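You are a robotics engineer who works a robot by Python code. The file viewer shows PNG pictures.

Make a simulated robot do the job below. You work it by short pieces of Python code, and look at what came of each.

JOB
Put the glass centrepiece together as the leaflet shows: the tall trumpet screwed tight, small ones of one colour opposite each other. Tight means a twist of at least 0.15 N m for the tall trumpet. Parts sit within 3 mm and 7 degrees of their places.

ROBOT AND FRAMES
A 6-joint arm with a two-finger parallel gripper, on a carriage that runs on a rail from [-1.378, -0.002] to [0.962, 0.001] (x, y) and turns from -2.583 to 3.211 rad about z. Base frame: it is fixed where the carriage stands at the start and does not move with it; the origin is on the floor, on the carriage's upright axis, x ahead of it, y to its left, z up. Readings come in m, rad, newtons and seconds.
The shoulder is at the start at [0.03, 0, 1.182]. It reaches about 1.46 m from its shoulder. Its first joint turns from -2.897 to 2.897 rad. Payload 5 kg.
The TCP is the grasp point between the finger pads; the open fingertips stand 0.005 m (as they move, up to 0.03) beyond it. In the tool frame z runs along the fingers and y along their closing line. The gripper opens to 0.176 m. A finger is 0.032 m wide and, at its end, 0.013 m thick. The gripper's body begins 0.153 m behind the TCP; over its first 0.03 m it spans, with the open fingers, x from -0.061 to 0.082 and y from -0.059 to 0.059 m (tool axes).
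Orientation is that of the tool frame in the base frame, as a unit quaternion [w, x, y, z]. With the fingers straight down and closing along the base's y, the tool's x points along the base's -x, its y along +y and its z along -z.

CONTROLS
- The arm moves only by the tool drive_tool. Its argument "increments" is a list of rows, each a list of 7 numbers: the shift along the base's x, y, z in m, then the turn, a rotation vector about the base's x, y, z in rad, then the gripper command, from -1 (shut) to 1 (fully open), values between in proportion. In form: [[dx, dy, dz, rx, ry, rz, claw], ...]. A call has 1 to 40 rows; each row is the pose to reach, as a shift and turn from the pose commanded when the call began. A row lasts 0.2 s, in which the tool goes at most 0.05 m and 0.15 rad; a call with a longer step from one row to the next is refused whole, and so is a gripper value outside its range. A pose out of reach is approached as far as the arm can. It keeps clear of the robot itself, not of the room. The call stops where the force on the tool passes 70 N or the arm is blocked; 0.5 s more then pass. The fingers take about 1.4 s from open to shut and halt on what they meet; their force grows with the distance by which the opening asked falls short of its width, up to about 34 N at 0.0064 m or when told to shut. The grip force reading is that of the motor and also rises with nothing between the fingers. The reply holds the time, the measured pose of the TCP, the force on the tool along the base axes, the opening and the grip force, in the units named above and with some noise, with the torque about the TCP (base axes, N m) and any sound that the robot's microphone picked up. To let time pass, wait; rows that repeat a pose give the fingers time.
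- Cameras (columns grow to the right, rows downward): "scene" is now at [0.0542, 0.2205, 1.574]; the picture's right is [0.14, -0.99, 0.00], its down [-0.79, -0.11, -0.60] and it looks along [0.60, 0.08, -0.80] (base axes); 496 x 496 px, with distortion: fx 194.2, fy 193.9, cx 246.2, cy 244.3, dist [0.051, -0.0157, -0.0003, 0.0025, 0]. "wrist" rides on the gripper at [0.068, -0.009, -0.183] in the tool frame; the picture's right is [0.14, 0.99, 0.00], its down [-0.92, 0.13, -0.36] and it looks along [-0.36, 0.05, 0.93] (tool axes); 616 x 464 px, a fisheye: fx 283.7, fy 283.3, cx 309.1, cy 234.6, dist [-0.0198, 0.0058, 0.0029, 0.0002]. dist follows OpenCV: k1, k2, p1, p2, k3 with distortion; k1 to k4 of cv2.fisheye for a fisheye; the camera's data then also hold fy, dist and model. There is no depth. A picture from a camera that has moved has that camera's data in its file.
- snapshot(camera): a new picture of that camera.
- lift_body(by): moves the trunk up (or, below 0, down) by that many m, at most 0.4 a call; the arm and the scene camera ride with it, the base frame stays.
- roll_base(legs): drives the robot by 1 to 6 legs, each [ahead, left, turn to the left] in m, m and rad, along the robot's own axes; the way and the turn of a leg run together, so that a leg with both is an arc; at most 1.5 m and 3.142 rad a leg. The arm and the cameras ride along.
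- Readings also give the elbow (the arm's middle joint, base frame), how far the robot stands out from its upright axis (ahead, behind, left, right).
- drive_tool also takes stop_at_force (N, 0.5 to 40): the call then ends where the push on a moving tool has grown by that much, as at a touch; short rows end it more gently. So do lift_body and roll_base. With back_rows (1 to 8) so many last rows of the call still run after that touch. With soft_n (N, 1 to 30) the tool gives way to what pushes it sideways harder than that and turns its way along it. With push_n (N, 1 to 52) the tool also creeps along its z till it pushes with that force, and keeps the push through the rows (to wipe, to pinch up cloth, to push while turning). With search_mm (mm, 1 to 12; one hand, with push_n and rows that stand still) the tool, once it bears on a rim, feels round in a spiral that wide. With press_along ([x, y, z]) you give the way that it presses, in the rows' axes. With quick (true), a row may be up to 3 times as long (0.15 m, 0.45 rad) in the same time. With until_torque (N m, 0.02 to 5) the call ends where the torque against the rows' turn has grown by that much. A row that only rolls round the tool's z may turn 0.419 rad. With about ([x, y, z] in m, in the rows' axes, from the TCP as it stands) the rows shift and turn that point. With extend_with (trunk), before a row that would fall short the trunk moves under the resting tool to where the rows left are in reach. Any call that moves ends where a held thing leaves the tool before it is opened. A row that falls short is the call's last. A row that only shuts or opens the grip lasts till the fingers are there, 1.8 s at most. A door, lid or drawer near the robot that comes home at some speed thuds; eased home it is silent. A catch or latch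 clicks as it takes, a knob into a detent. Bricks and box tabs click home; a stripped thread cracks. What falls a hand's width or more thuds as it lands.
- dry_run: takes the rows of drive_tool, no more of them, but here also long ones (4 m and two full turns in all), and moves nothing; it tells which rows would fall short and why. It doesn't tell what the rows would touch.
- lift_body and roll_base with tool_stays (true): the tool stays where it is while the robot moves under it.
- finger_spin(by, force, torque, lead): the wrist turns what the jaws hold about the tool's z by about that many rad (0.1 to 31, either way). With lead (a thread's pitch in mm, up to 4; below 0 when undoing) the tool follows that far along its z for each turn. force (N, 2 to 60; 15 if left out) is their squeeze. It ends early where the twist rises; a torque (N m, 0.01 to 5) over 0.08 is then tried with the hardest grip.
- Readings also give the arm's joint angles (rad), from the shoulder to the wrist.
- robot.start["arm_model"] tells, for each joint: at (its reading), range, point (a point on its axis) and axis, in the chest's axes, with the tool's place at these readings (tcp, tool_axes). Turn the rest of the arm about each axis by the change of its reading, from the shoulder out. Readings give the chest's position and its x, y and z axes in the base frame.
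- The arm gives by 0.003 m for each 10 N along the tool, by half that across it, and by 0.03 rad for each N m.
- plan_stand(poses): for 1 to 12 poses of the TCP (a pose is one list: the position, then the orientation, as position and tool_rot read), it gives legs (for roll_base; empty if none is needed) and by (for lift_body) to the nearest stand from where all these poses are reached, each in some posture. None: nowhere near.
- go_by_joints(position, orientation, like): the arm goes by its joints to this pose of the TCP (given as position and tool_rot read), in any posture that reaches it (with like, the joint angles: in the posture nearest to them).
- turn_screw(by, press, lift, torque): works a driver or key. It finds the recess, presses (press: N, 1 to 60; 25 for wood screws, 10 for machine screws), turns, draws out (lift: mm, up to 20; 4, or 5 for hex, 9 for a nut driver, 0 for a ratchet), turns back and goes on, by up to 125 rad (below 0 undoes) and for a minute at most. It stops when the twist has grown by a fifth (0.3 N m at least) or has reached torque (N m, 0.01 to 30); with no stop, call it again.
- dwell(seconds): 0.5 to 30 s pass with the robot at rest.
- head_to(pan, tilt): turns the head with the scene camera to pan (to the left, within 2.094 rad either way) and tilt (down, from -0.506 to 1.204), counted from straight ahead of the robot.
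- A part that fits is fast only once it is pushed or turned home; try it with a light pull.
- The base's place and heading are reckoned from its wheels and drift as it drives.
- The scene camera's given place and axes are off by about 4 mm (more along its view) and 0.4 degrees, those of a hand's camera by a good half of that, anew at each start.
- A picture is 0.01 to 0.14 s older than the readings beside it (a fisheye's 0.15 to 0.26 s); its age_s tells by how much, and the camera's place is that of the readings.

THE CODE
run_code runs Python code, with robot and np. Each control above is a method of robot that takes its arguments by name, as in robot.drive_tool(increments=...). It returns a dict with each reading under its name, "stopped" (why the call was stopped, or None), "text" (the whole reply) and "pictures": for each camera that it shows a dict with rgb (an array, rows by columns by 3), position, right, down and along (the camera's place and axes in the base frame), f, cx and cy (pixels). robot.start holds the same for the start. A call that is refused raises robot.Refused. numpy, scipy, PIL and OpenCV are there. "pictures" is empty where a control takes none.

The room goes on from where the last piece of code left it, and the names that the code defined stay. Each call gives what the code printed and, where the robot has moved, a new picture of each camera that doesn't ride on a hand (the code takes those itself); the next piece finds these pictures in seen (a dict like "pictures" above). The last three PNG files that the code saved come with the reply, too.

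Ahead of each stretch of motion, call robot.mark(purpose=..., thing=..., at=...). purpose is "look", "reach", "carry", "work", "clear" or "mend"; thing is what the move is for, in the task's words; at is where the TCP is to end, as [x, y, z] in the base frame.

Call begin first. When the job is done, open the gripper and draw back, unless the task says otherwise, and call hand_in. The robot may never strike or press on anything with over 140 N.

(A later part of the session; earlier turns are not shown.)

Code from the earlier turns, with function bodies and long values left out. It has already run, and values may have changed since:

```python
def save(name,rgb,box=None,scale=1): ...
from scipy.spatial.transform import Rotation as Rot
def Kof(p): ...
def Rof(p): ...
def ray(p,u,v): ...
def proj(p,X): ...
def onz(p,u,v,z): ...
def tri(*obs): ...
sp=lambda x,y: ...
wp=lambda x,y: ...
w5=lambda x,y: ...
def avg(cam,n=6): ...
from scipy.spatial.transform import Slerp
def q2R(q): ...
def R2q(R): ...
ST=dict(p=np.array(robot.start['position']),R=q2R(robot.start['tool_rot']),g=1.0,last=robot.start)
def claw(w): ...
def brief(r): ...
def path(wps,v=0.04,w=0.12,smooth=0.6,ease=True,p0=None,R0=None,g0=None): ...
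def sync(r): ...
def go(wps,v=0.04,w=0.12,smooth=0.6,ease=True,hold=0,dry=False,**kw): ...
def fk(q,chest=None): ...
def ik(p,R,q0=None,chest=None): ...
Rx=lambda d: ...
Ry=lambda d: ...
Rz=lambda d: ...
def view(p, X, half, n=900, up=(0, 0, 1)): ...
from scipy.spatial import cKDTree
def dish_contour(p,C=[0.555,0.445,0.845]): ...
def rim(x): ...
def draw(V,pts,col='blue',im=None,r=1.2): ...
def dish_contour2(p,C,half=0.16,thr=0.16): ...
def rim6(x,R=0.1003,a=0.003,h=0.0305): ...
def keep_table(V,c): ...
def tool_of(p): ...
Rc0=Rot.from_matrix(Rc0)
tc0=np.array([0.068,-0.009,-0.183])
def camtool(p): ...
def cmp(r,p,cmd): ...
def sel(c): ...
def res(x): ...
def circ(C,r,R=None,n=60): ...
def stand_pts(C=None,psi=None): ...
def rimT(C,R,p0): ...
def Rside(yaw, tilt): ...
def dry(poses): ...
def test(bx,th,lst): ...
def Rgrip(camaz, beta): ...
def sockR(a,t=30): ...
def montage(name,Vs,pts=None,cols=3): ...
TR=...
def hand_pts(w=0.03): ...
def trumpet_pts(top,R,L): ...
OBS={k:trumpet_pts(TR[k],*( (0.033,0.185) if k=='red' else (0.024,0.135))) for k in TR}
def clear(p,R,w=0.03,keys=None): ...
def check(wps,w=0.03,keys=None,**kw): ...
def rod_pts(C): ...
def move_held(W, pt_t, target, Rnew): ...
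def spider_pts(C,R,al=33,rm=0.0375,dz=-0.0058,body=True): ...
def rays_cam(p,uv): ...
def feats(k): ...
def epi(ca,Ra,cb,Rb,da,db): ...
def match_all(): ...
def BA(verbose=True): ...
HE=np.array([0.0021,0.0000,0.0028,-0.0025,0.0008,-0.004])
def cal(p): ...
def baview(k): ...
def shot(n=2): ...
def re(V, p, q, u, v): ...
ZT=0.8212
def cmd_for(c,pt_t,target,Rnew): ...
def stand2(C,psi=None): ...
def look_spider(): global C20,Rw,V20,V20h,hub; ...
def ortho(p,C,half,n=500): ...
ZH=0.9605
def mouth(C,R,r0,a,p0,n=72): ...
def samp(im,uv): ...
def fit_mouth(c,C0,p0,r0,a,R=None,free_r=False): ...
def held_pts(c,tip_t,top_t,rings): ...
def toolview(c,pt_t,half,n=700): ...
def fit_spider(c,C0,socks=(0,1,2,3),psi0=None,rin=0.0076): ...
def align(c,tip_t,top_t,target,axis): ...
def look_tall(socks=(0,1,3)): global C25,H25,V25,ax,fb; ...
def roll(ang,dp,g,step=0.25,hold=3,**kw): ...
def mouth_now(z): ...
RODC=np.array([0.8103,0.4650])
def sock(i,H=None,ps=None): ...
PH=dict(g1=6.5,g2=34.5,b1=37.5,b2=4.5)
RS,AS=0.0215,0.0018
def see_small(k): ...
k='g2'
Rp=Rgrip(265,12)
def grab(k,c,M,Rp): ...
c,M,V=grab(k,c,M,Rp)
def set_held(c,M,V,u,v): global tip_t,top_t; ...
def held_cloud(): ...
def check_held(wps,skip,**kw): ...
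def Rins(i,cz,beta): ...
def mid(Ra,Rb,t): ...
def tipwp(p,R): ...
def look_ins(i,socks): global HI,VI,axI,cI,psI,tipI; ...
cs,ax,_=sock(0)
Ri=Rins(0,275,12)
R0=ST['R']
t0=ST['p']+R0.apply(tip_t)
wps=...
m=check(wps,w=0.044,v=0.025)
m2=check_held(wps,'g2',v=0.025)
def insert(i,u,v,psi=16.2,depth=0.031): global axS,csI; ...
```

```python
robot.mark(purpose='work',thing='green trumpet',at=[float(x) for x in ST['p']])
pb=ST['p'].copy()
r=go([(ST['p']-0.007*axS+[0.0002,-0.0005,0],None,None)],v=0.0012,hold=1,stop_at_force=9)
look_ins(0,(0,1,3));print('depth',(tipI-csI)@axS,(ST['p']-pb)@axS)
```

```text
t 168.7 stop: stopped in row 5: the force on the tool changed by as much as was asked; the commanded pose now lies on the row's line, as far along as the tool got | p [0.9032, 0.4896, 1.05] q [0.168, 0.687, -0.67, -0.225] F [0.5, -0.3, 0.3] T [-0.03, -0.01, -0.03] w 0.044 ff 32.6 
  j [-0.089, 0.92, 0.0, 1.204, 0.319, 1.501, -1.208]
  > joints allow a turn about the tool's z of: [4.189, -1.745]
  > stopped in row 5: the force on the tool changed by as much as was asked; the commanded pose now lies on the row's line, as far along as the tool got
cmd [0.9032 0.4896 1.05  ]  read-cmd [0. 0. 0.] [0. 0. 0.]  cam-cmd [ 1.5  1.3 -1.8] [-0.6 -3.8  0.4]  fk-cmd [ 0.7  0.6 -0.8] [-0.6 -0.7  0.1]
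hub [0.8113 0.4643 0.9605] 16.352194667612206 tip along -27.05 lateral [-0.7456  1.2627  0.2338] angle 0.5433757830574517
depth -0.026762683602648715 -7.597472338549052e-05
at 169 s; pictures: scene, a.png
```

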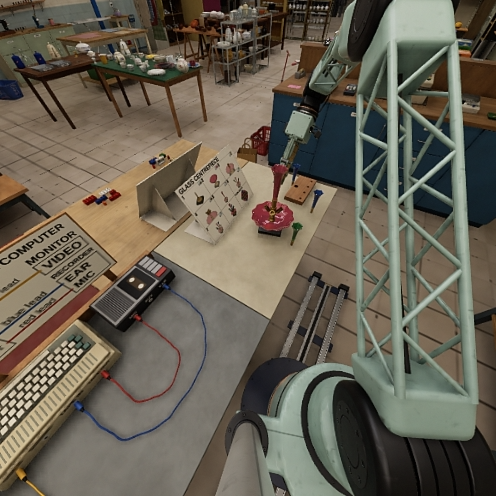

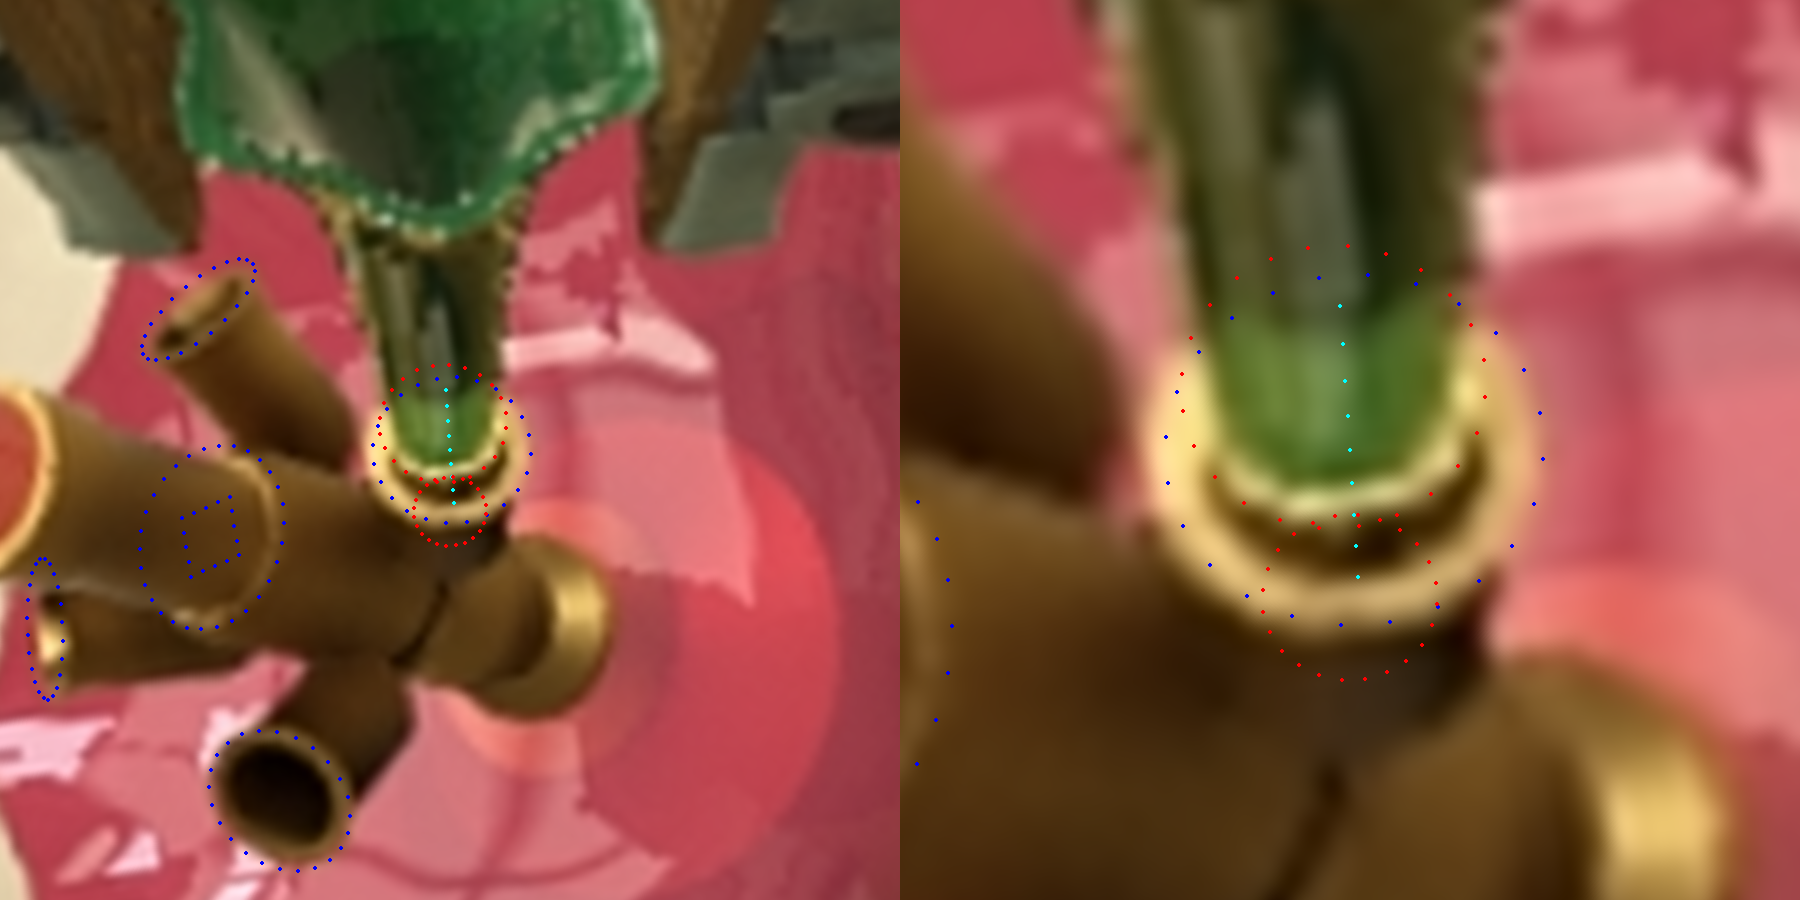

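```python
PSI=16.3
def placed(i):
    cs,ax,Rs_=sock(i);R=sockR(PSI+90*i,35);return cs-0.026*ax+R.apply(trumpet_pts([0,0,0.1335],0.025,0.1335))
OBS['s0']=placed(0)
robot.mark(purpose='clear',thing='green trumpet',at=[float(x) for x in ST['p']+0.06*axS])
r=go([(None,None,claw(0.07))],hold=1)
cR0=cal(avg('wrist',1))
k='g1';Rp=Rgrip(320,25)
wps=[(ST['p']+0.065*axS,None,None),([0.92,0.35,1.11],mid(ST['R'],Rp,0.5),None),(TR[k]+[0.02,-0.012,0.085],Rp,None),(TR[k]+[0,0,0.055],Rp,claw(0.07))]
m=check(wps,w=0.07,v=0.03,smooth=0.55)
V=view(cR0,sock(0)[0]+0.06*axS,0.07,900,up=cR0['Rt'].apply([-1,0,0]));save('a.png',V['rgb'])
```

```text
t 169.4 stop: None | p [0.9033, 0.4896, 1.05] q [0.168, 0.687, -0.67, -0.225] F [0.2, -0.4, 0.3] T [-0.01, -0.01, -0.03] w 0.0704 ff 0.1 
  j [-0.089, 0.92, 0.0, 1.204, 0.319, 1.499, -1.208]
  > mean force: [0.13, -0.19, 0.26]
  > joints allow a turn about the tool's z of: [4.189, -1.745]
16 {'g1': 0.028, 'b1': 0.124, 'red': 0.022, 'b2': 0.192, 'dish': 0.076, 'rod': 0.093, 'leaflet': 0.229, 'spider': 0.071, 's0': 0.004} every row is in reach
at 169 s; pictures: scene, a.png
```

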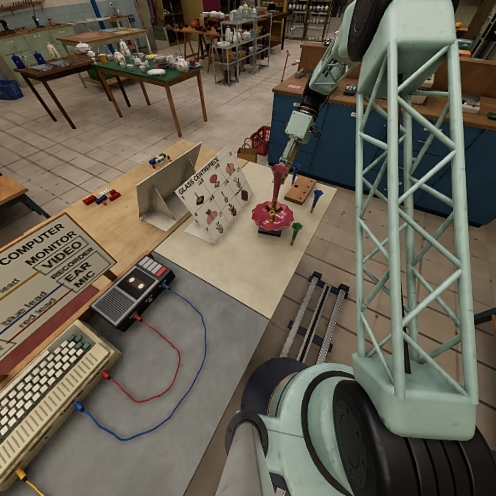

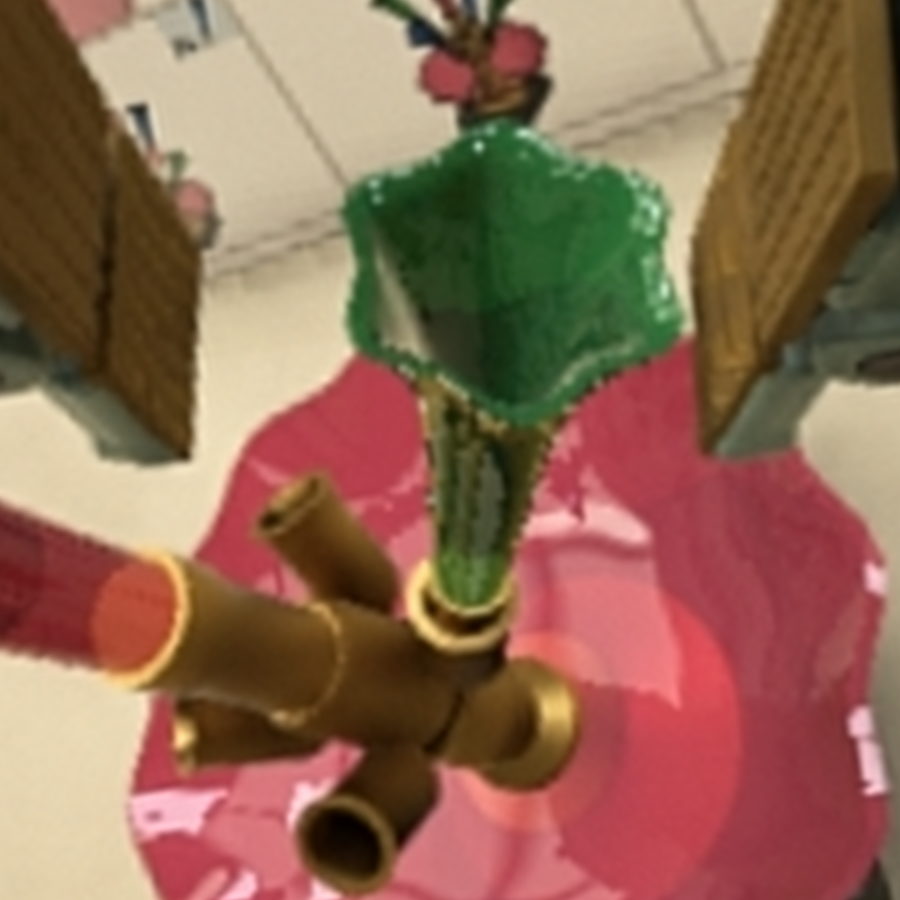

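```python
wps[0]=(ST['p']+0.068*sockR(PSI,40).apply([0,0,1]),None,None)
m=check(wps,w=0.07,v=0.03,smooth=0.55)
robot.mark(purpose='reach',thing='green trumpet',at=[float(x) for x in TR[k]])
r=go(wps,v=0.03,smooth=0.55,hold=2)
c,M,V=see_small(k);save('b.png',c['rgb'],None,2)
```

```text
17 {'g1': 0.028, 'b1': 0.123, 'red': 0.023, 'b2': 0.189, 'dish': 0.076, 'rod': 0.092, 'leaflet': 0.229, 'spider': 0.071, 's0': 0.005} every row is in reach
t 173.5 stop: None | p [0.7571, 0.3265, 1.0098] q [-0.075, 0.918, -0.334, -0.2] F [0.7, -0.4, 0.0] T [-0.01, 0.02, -0.01] w 0.0704 ff 0.1 
  j [0.059, 0.592, 0.0, 2.023, 0.515, 0.822, -2.515]
  > mean force: [0.19, 0.03, -0.12]
  > joints allow a turn about the tool's z of: [5.411, -0.349]
cmd [0.7562 0.3273 1.0097]  read-cmd [ 0.9 -0.8  0.1] [-0.6 -7.1 -0.7]  cam-cmd [ 2.1  1.  -2.6] [-1.9 -9.8  1.6]  fk-cmd [ 1.7  0.6 -1.7] [-1.1 -7.3  1.9]
g1 [0.759  0.3257 0.9547] 6.186944059241308 0.021105879240038507 in tool [23.7847  1.7732 46.7731]
at 174 s; pictures: scene, a.png, b.png
```

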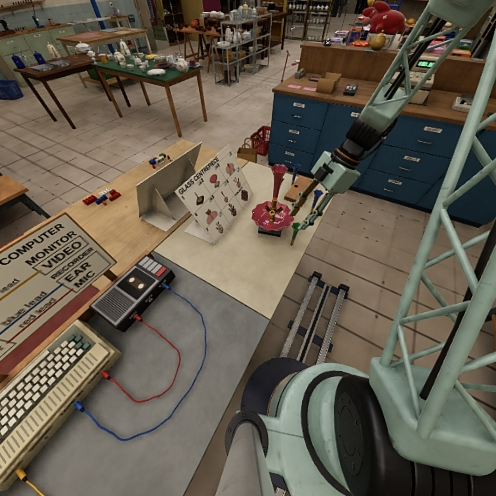

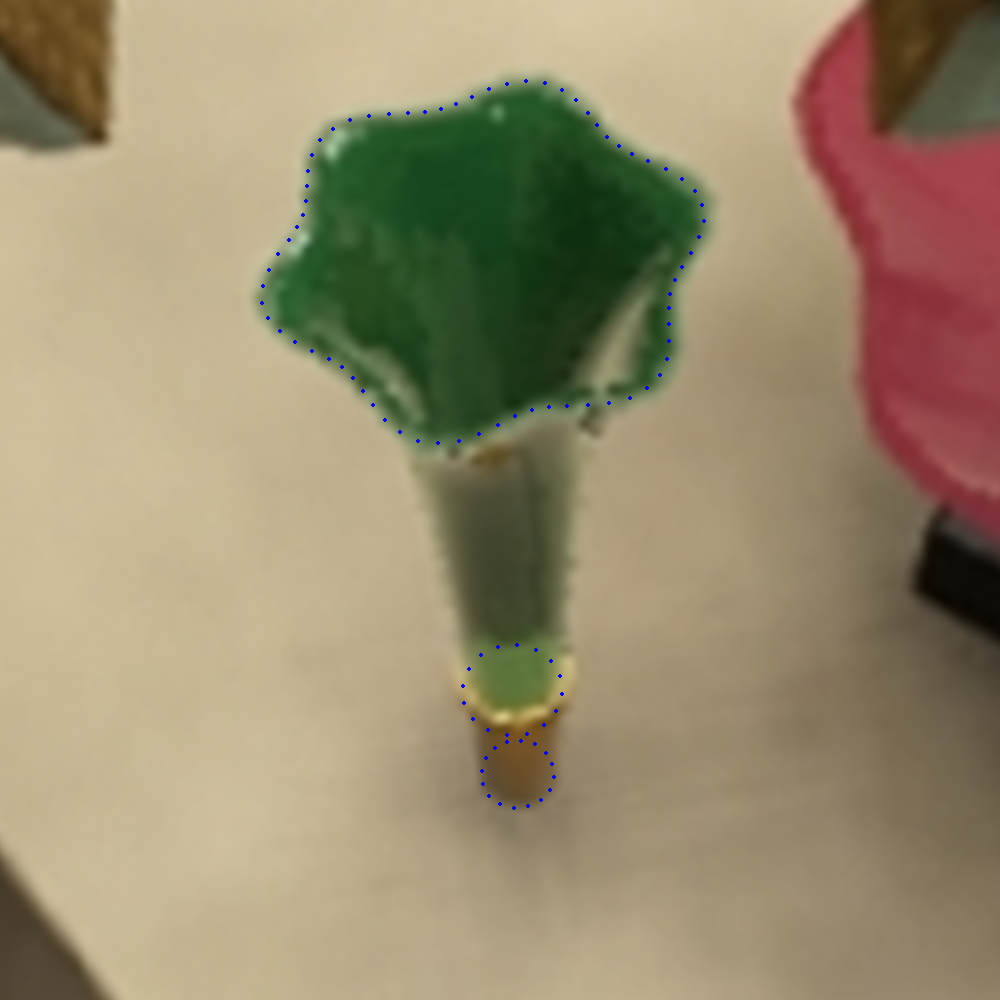

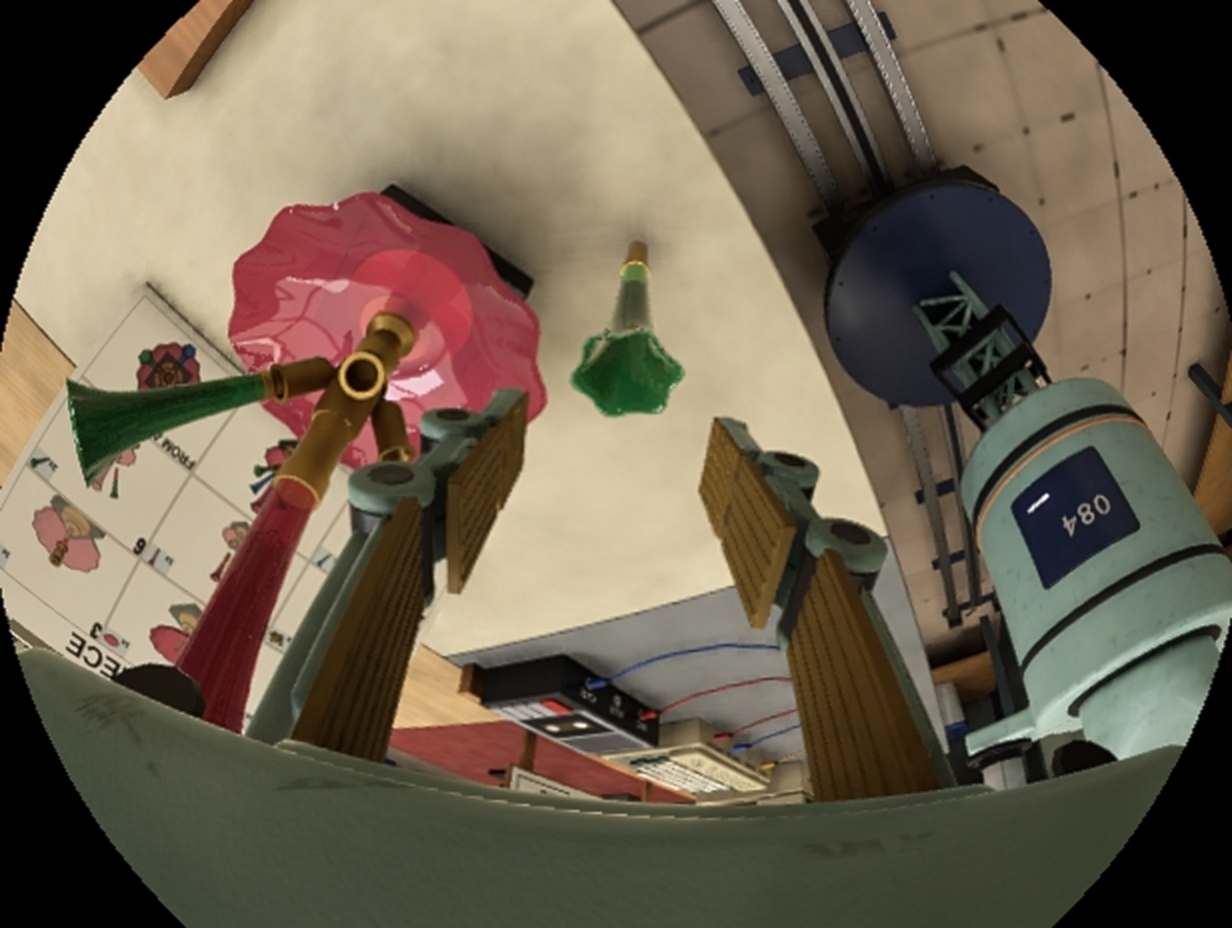

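```python
def shot(n=2):
    p=avg('wrist',n);r=ST['last'];cmp(r,p,(ST['p'],ST['R']))
    a,Ra=camtool(p);f,Rf,_=fk(r['joint angles']);pt=(a+np.array(r['position'])+f+[0,0,0.0005])/3
    Rt=Rot.concatenate([Ra,Rf,q2R(r['tool_rot'])]).mean();q=dict(p);R=(Rt*Rot.from_rotvec(HE[3:])*Rc0).as_matrix()
    q.update(position=pt+Rt.apply(tc0+HE[:3]),right=R[:,0],down=R[:,1],along=R[:,2],pt=pt,Rt=Rt,raw=p);return q
c,M,V=see_small(k);cside=c
Vs=view(c,sock(0)[0]+[0,0,0.015],0.07,1100);cs,ax,_=sock(0)
im=draw(Vs,spider_pts([*RODC,ZH],Rz(PSI)),r=1.5);im.save('b.png')
c,M,V=grab(k,c,M,Rp)
```

```text
cmd [0.7562 0.3273 1.0097]  read-cmd [ 0.9 -0.8  0.1] [-0.6 -7.1 -0.7]  cam-cmd [ 2.1  1.  -2.6] [-1.9 -9.8  1.6]  fk-cmd [ 1.7  0.6 -1.7] [-1.1 -7.3  1.9]
g1 [0.7576 0.3256 0.9547] 6.163990453889356 0.021263459150572633 in tool [23.4534  1.8482 48.4126]
t 174.9 stop: None | p [0.7588, 0.3251, 0.9587] q [-0.073, 0.918, -0.334, -0.201] F [0.4, 0.0, -0.5] T [0.02, 0.05, 0.0] w 0.0635 ff 0.1 
  j [0.063, 0.663, 0.0, 2.035, 0.552, 0.756, -2.574]
  > joints allow a turn about the tool's z of: [5.585, -0.349]
t 177.1 stop: None | p [0.7588, 0.325, 0.9589] q [-0.074, 0.918, -0.334, -0.201] F [-0.7, -0.6, -0.6] T [0.02, -0.01, 0.0] w 0.044 ff 32.3 
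  j [0.063, 0.661, 0.0, 2.037, 0.553, 0.756, -2.574]
  > mean force: [0.1, 0.08, -0.07]
  > joints allow a turn about the tool's z of: [5.585, -0.349]
cmd [0.7577 0.3247 0.9595]  read-cmd [ 1.1  0.3 -0.6] [ -3.  -12.6   0.8]  cam-cmd [ 0.8  0.6 -0.1] [ -2.9 -12.1   3.3]  fk-cmd [ 1.1  0.7 -1.3] [ -3.5 -10.6   3.2]
g1 [0.7561 0.3264 0.9547] 6.582122981858867 0.02156797749865959 in tool [-0.7284  0.7472  5.0727]
at 177 s; pictures: scene, b.png, a.png
```

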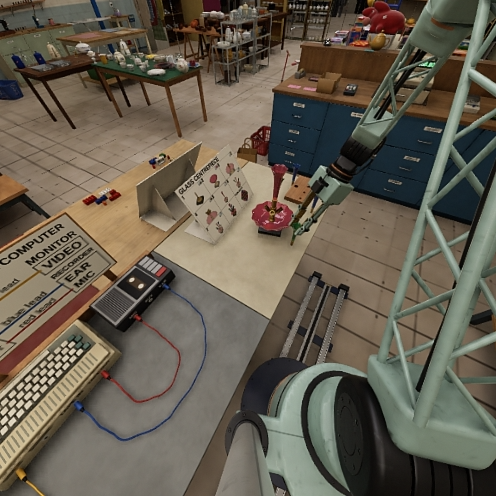

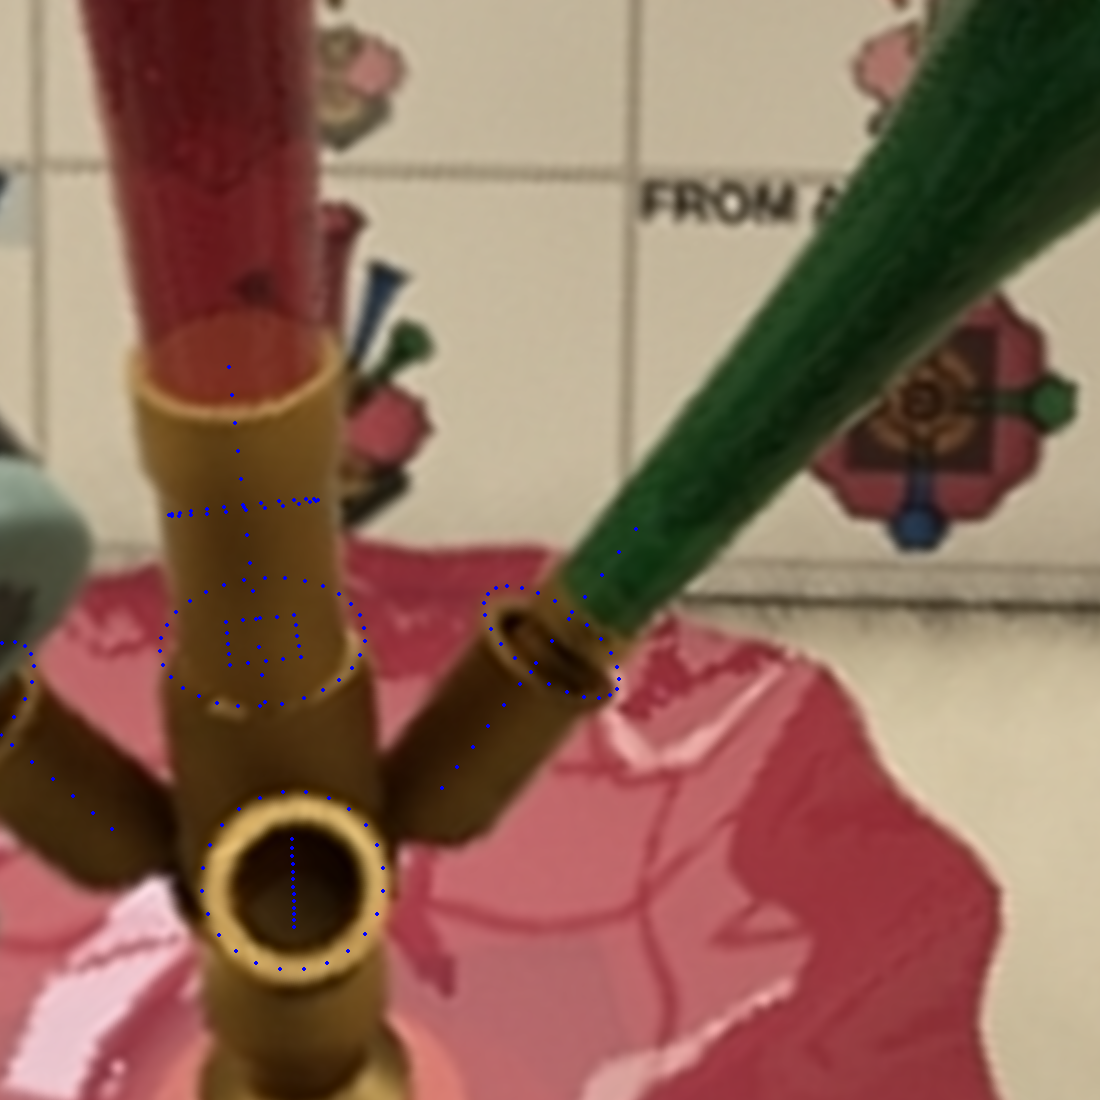

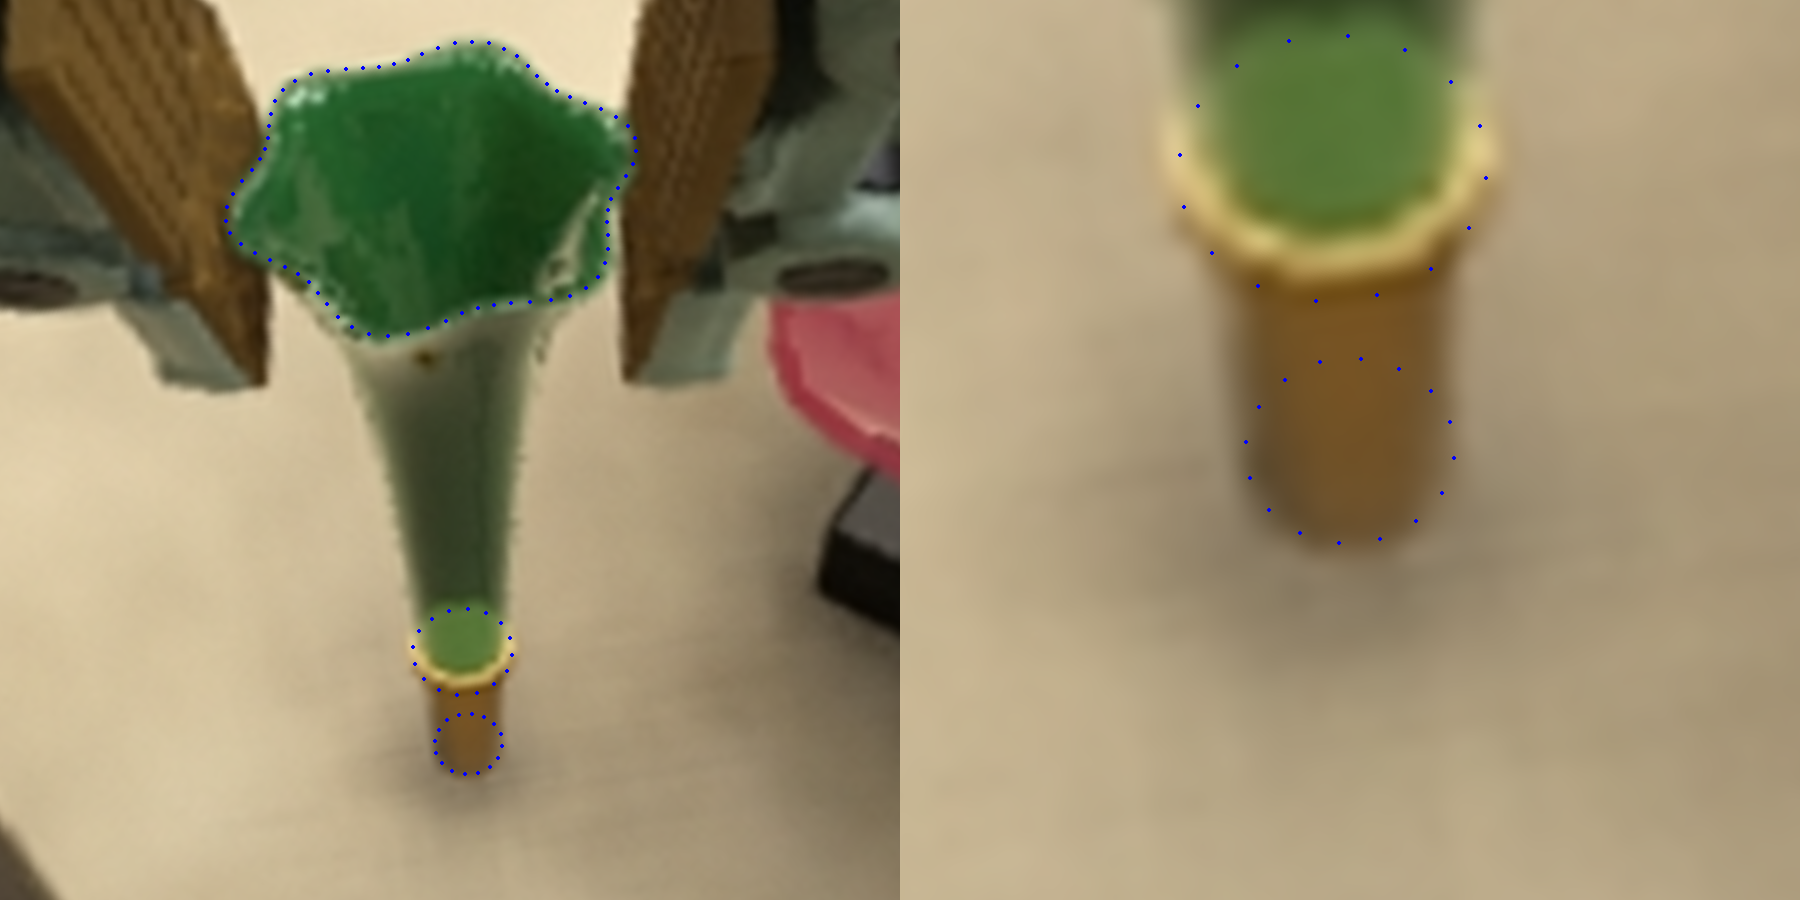

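```python
set_held(c,M,V,444,464);del OBS['g1'];AL=33.5
cs,ax,_=sock(2);Ri=Rins(2,355,25);R0=ST['R'];t0=ST['p']+R0.apply(tip_t)
print(ik(cs+0.011*ax-Ri.apply(tip_t),Ri),ik(cs-0.027*ax-Ri.apply(tip_t),Ri),clear(cs-0.027*ax-Ri.apply(tip_t),Ri,0.07))
wps=[tipwp(t0+[0,0,0.04],R0),tipwp([0.752,0.338,0.945],mid(R0,Ri,0.25)),tipwp(cs+0.035*ax+[0,-0.012,0],Ri),tipwp(cs+0.011*ax,Ri)]
m=check(wps,w=0.044,v=0.025,smooth=0.6);m2=check_held(wps,'g1',v=0.025)
rows,_=path(wps+[tipwp(cs-0.03*ax,Ri)],v=0.025);print(robot.dry_run(increments=rows)['text'])
```

```text
[0.056  0.0012 0.1259] [-0.0007  0.0007  0.0051]
(array([-0.287,  0.351,  0.   ,  2.219,  0.223,  0.359, -2.615]), 0.0) (array([-0.273,  0.414,  0.   ,  2.203,  0.264,  0.314, -2.672]), 0.0) {'b1': 0.274, 'red': 0.045, 'b2': 0.427, 'dish': 0.111, 'rod': 0.089, 'leaflet': 0.243, 'spider': 0.085, 's0': 0.126}
14 {'b1': 0.152, 'red': 0.044, 'b2': 0.353, 'dish': 0.036, 'rod': 0.09, 'leaflet': 0.272, 'spider': 0.062, 's0': 0.111} every row is in reach
held {'b1': 0.215, 'red': 0.031, 'b2': 0.387, 'dish': 0.034, 'rod': 0.034, 'leaflet': 0.239, 'spider': 0.011, 's0': 0.063}
every row is in reach
at 177 s; pictures: scene
```

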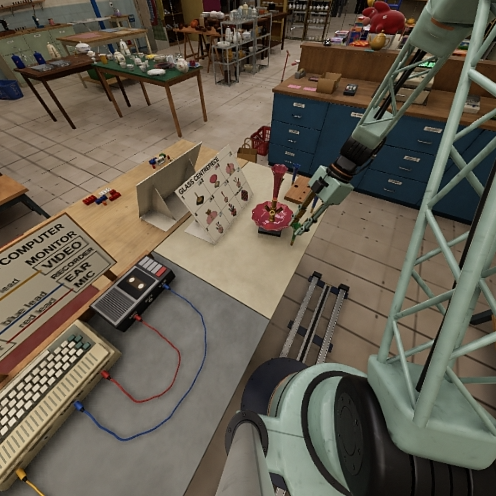

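```python
robot.mark(purpose='carry',thing='green trumpet',at=[float(x) for x in cs-0.026*ax-Ri.apply(tip_t)])
r=go(wps,v=0.025,hold=3)
look_ins(2,(2,3))
```

```text
t 180.6 stop: None | p [0.7001, 0.4325, 1.079] q [-0.102, 0.993, -0.019, 0.061] F [0.0, 0.0, 0.3] T [0.0, 0.05, 0.0] w 0.044 ff 32.8 
  j [-0.288, 0.353, 0.0, 2.222, 0.22, 0.349, -2.613]
  > mean force: [0.3, 0.08, -0.51]
  > joints allow a turn about the tool's z of: [5.585, -0.349]
cmd [0.6982 0.4319 1.0804]  read-cmd [ 1.9  0.6 -1.4] [ 1.4 -5.8  1. ]  cam-cmd [ 1.9  1.3 -1.4] [ 1.9 -6.6 -1. ]  fk-cmd [ 1.2  0.3 -1.9] [ 0.6 -5.5  0.3]
hub [0.8112 0.4649 0.9605] 16.716821994574403 tip along 9.29 lateral [0.4595 1.0314 0.4876] angle 0.4271259711951824
at 181 s; pictures: scene, a.png
```

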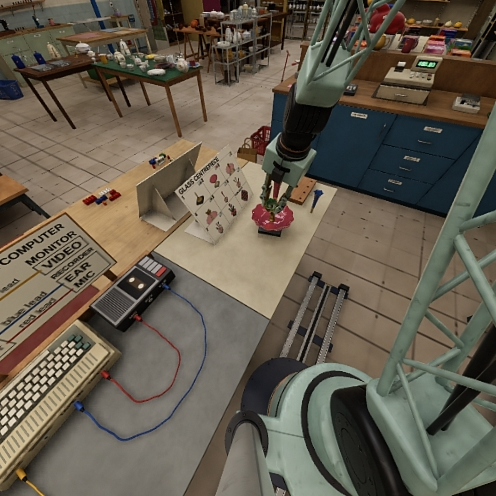

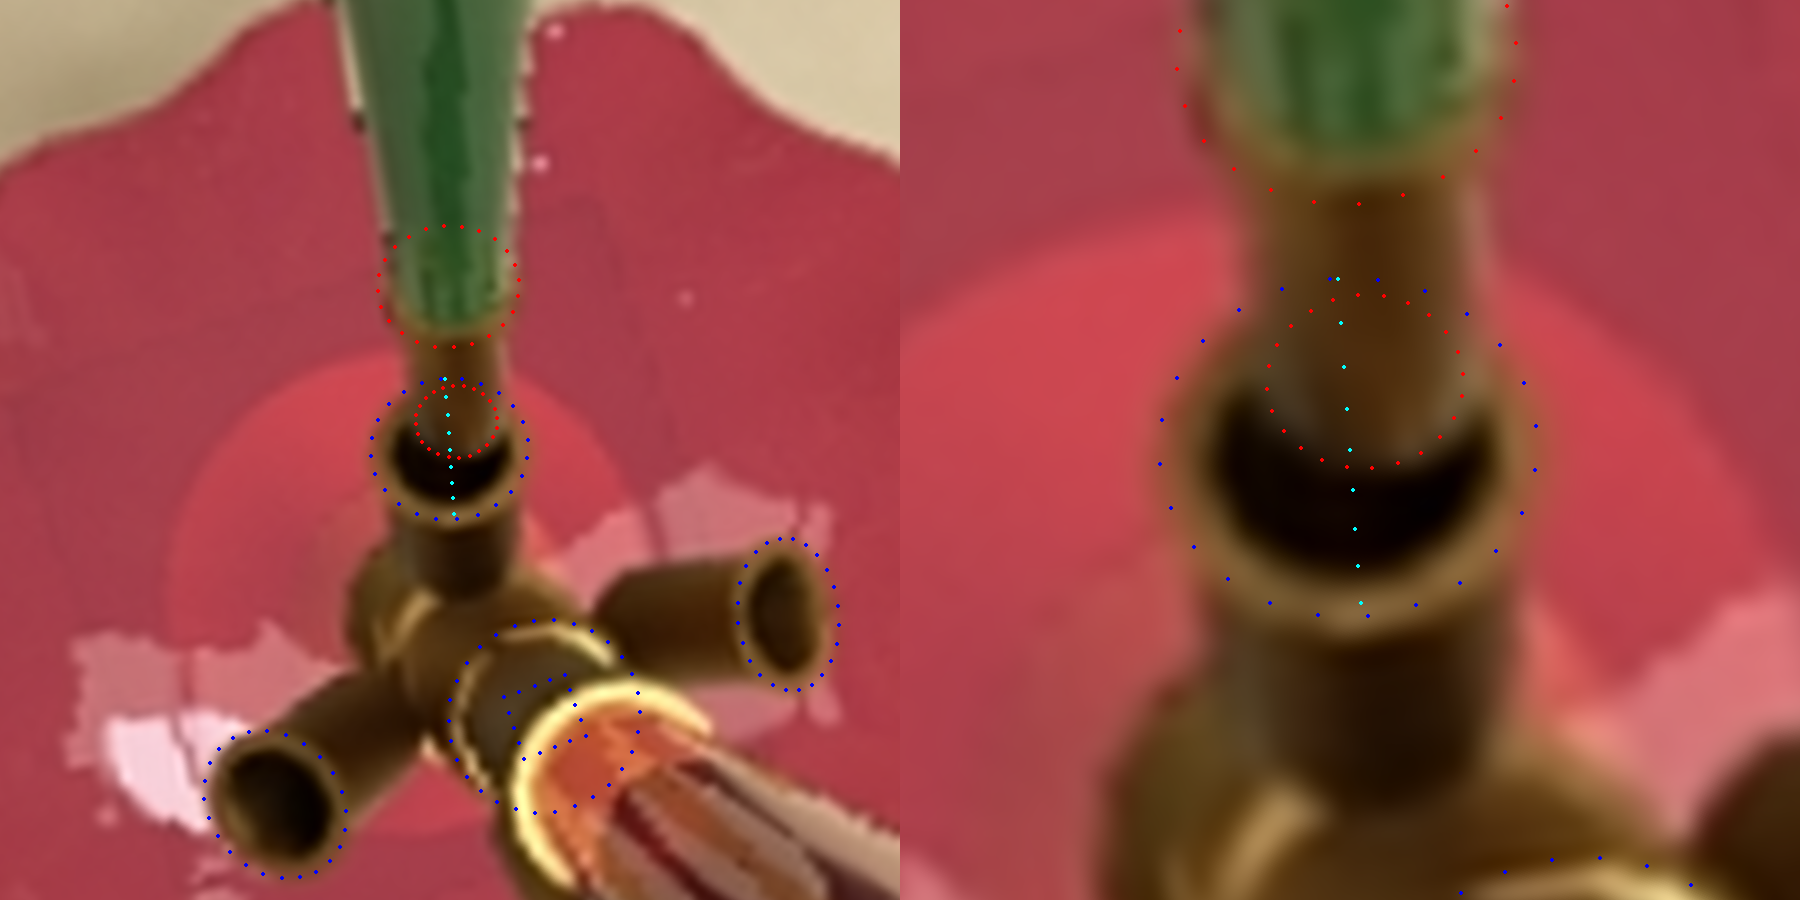

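```python
def insert(i,u,v,psi=16.4,depth=0.032):
    global csI,axS
    cs,_,_=sock(i,HI,psI);_,axS,_=sock(i,HI,psi);o,d=ray(VI,u,v);csI=o+d*((cs-o)@axS)/(d@axS)
    p1,R1=align(cI,tip_t,top_t,csI+0.005*axS,axS)
    return go([(p1,R1,None),(p1-(0.005+depth)*axS,None,None)],v=0.003,w=0.01,smooth=0.3,hold=1,stop_at_force=4.5)
r=insert(2,451,454)
look_ins(2,(1,3));print('depth',(tipI-csI)@axS)
```

```text
t 184.1 stop: stopped in row 15: the force on the tool changed by as much as was asked; the commanded pose now lies on the row's line, as far along as the tool got | p [0.7184, 0.4368, 1.0507] q [-0.102, 0.993, -0.019, 0.061] F [0.1, 0.3, 0.8] T [0.02, 0.03, -0.03] w 0.044 ff 32.7 
  j [-0.272, 0.412, 0.0, 2.208, 0.262, 0.305, -2.67]
  > joints allow a turn about the tool's z of: [5.585, -0.349]
  > stopped in row 15: the force on the tool changed by as much as was asked; the commanded pose now lies on the row's line, as far along as the tool got
cmd [0.7184 0.4368 1.0507]  read-cmd [0. 0. 0.] [0. 0. 0.]  cam-cmd [ 0.2  0.4 -1.7] [ 0.  -1.2 -2.4]  fk-cmd [ 0.8 -0.3 -1.5] [ 0.5 -1.3 -2.7]
hub [0.8108 0.4647 0.9605] 16.723535121380284 tip along -25.94 lateral [ 1.1966 -0.0941  0.7406] angle 0.47644145083259876
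depth -0.025703868165341825
at 184 s; pictures: scene, a.png
```

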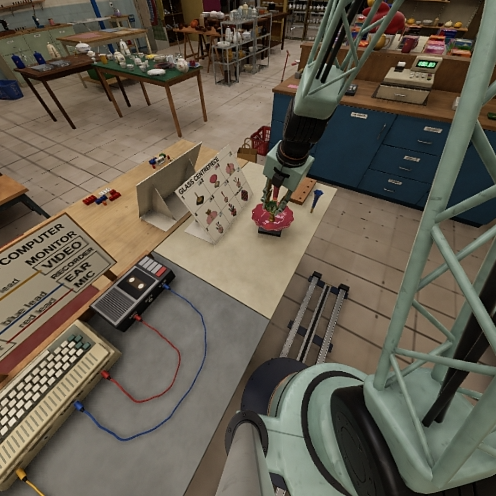

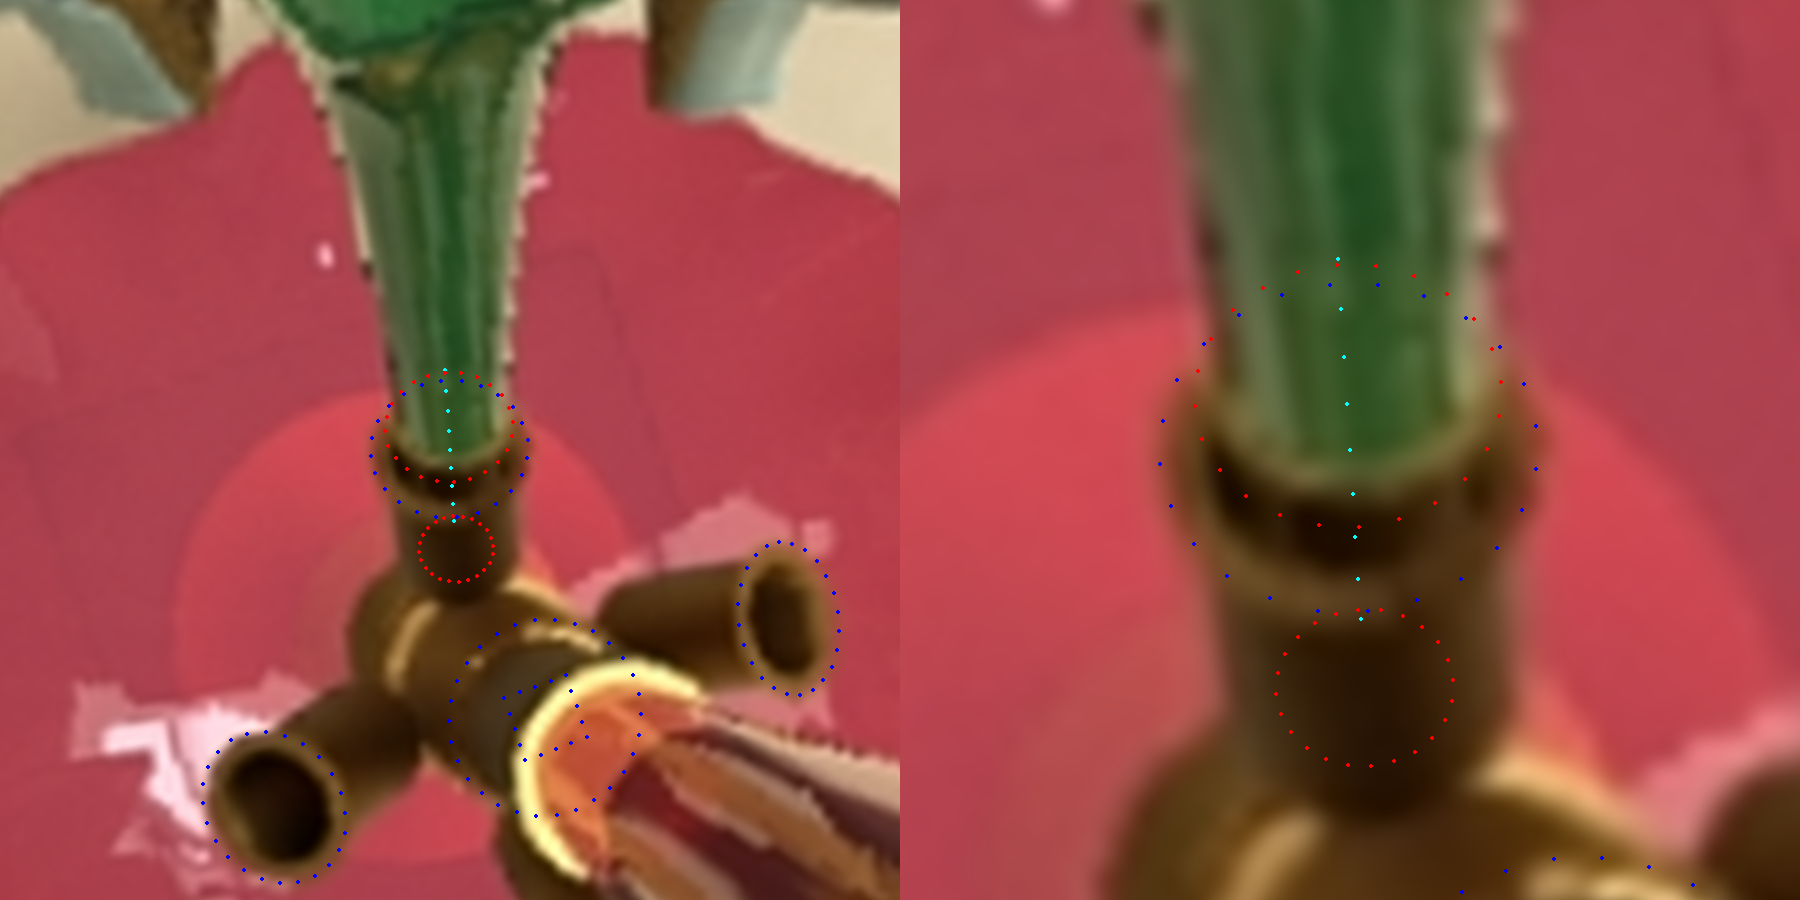

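```python
def placed(i):
    cs,ax,Rs_=sock(i);R=sockR(PSI+90*i,37);return cs-0.026*ax+R.apply(trumpet_pts([0,0,0.1335],0.024,0.1335))
OBS['s0']=placed(0);OBS['s2']=placed(2)
robot.mark(purpose='clear',thing='green trumpet',at=[float(x) for x in ST['p']+0.06*axS])
r=go([(None,None,claw(0.072))],hold=1)
k='b1';Rp=Rgrip(275,12)
wps=[(ST['p']+0.068*sockR(PSI+180,25).apply([0,0,1]),None,None),([0.75,0.31,1.11],mid(ST['R'],Rp,0.35),None),(TR[k]+[-0.03,-0.01,0.085],Rp,None),(TR[k]+[0,0,0.055],Rp,claw(0.07))]
m=check(wps,w=0.072,v=0.035,smooth=0.5);assert min(v for kk,v in m.items() if kk!='s2')>0.018 and m['s2']>0.004
robot.mark(purpose='reach',thing='blue trumpet',at=[float(x) for x in TR[k]])
r=go(wps,v=0.035,smooth=0.5,hold=2)
c,M,V=see_small(k);save('b.png',c['rgb'],None,2)
```

```text
t 185.1 stop: None | p [0.7184, 0.4369, 1.0507] q [-0.102, 0.993, -0.019, 0.061] F [0.5, 0.0, -0.6] T [-0.03, 0.01, 0.01] w 0.0716 ff 0.1 
  j [-0.272, 0.412, 0.0, 2.208, 0.262, 0.307, -2.67]
  > mean force: [-0.24, 0.03, 0.25]
  > joints allow a turn about the tool's z of: [5.585, -0.349]
18 {'b1': 0.031, 'red': 0.03, 'b2': 0.173, 'dish': 0.122, 'rod': 0.099, 'leaflet': 0.249, 'spider': 0.096, 's0': 0.117, 's2': 0.008} every row is in reach
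t 189.2 stop: None | p [1.0176, 0.324, 1.0098] q [-0.07, 0.732, -0.673, -0.079] F [0.7, 0.1, 0.2] T [0.01, -0.04, 0.01] w 0.0716 ff 0.0 
  j [0.106, 0.733, 0.0, 1.618, 0.302, 0.773, -1.576]
  > mean force: [0.65, 0.19, -0.11]
  > joints allow a turn about the tool's z of: [4.538, -1.396]
cmd [1.017  0.3238 1.0097]  read-cmd [0.6 0.2 0.1] [ 1.7  4.  -2.9]  cam-cmd [ 1.8 -0.6 -0.2] [ 1.4  4.3 -3.1]  fk-cmd [ 1.1  0.1 -0.4] [ 3.3  4.5 -2.4]
b1 [1.0165 0.3226 0.9547] 37.89991090608454 0.021023635404352606 in tool [12.4938  1.5205 53.5495]
at 189 s; pictures: scene, a.png, b.png
```

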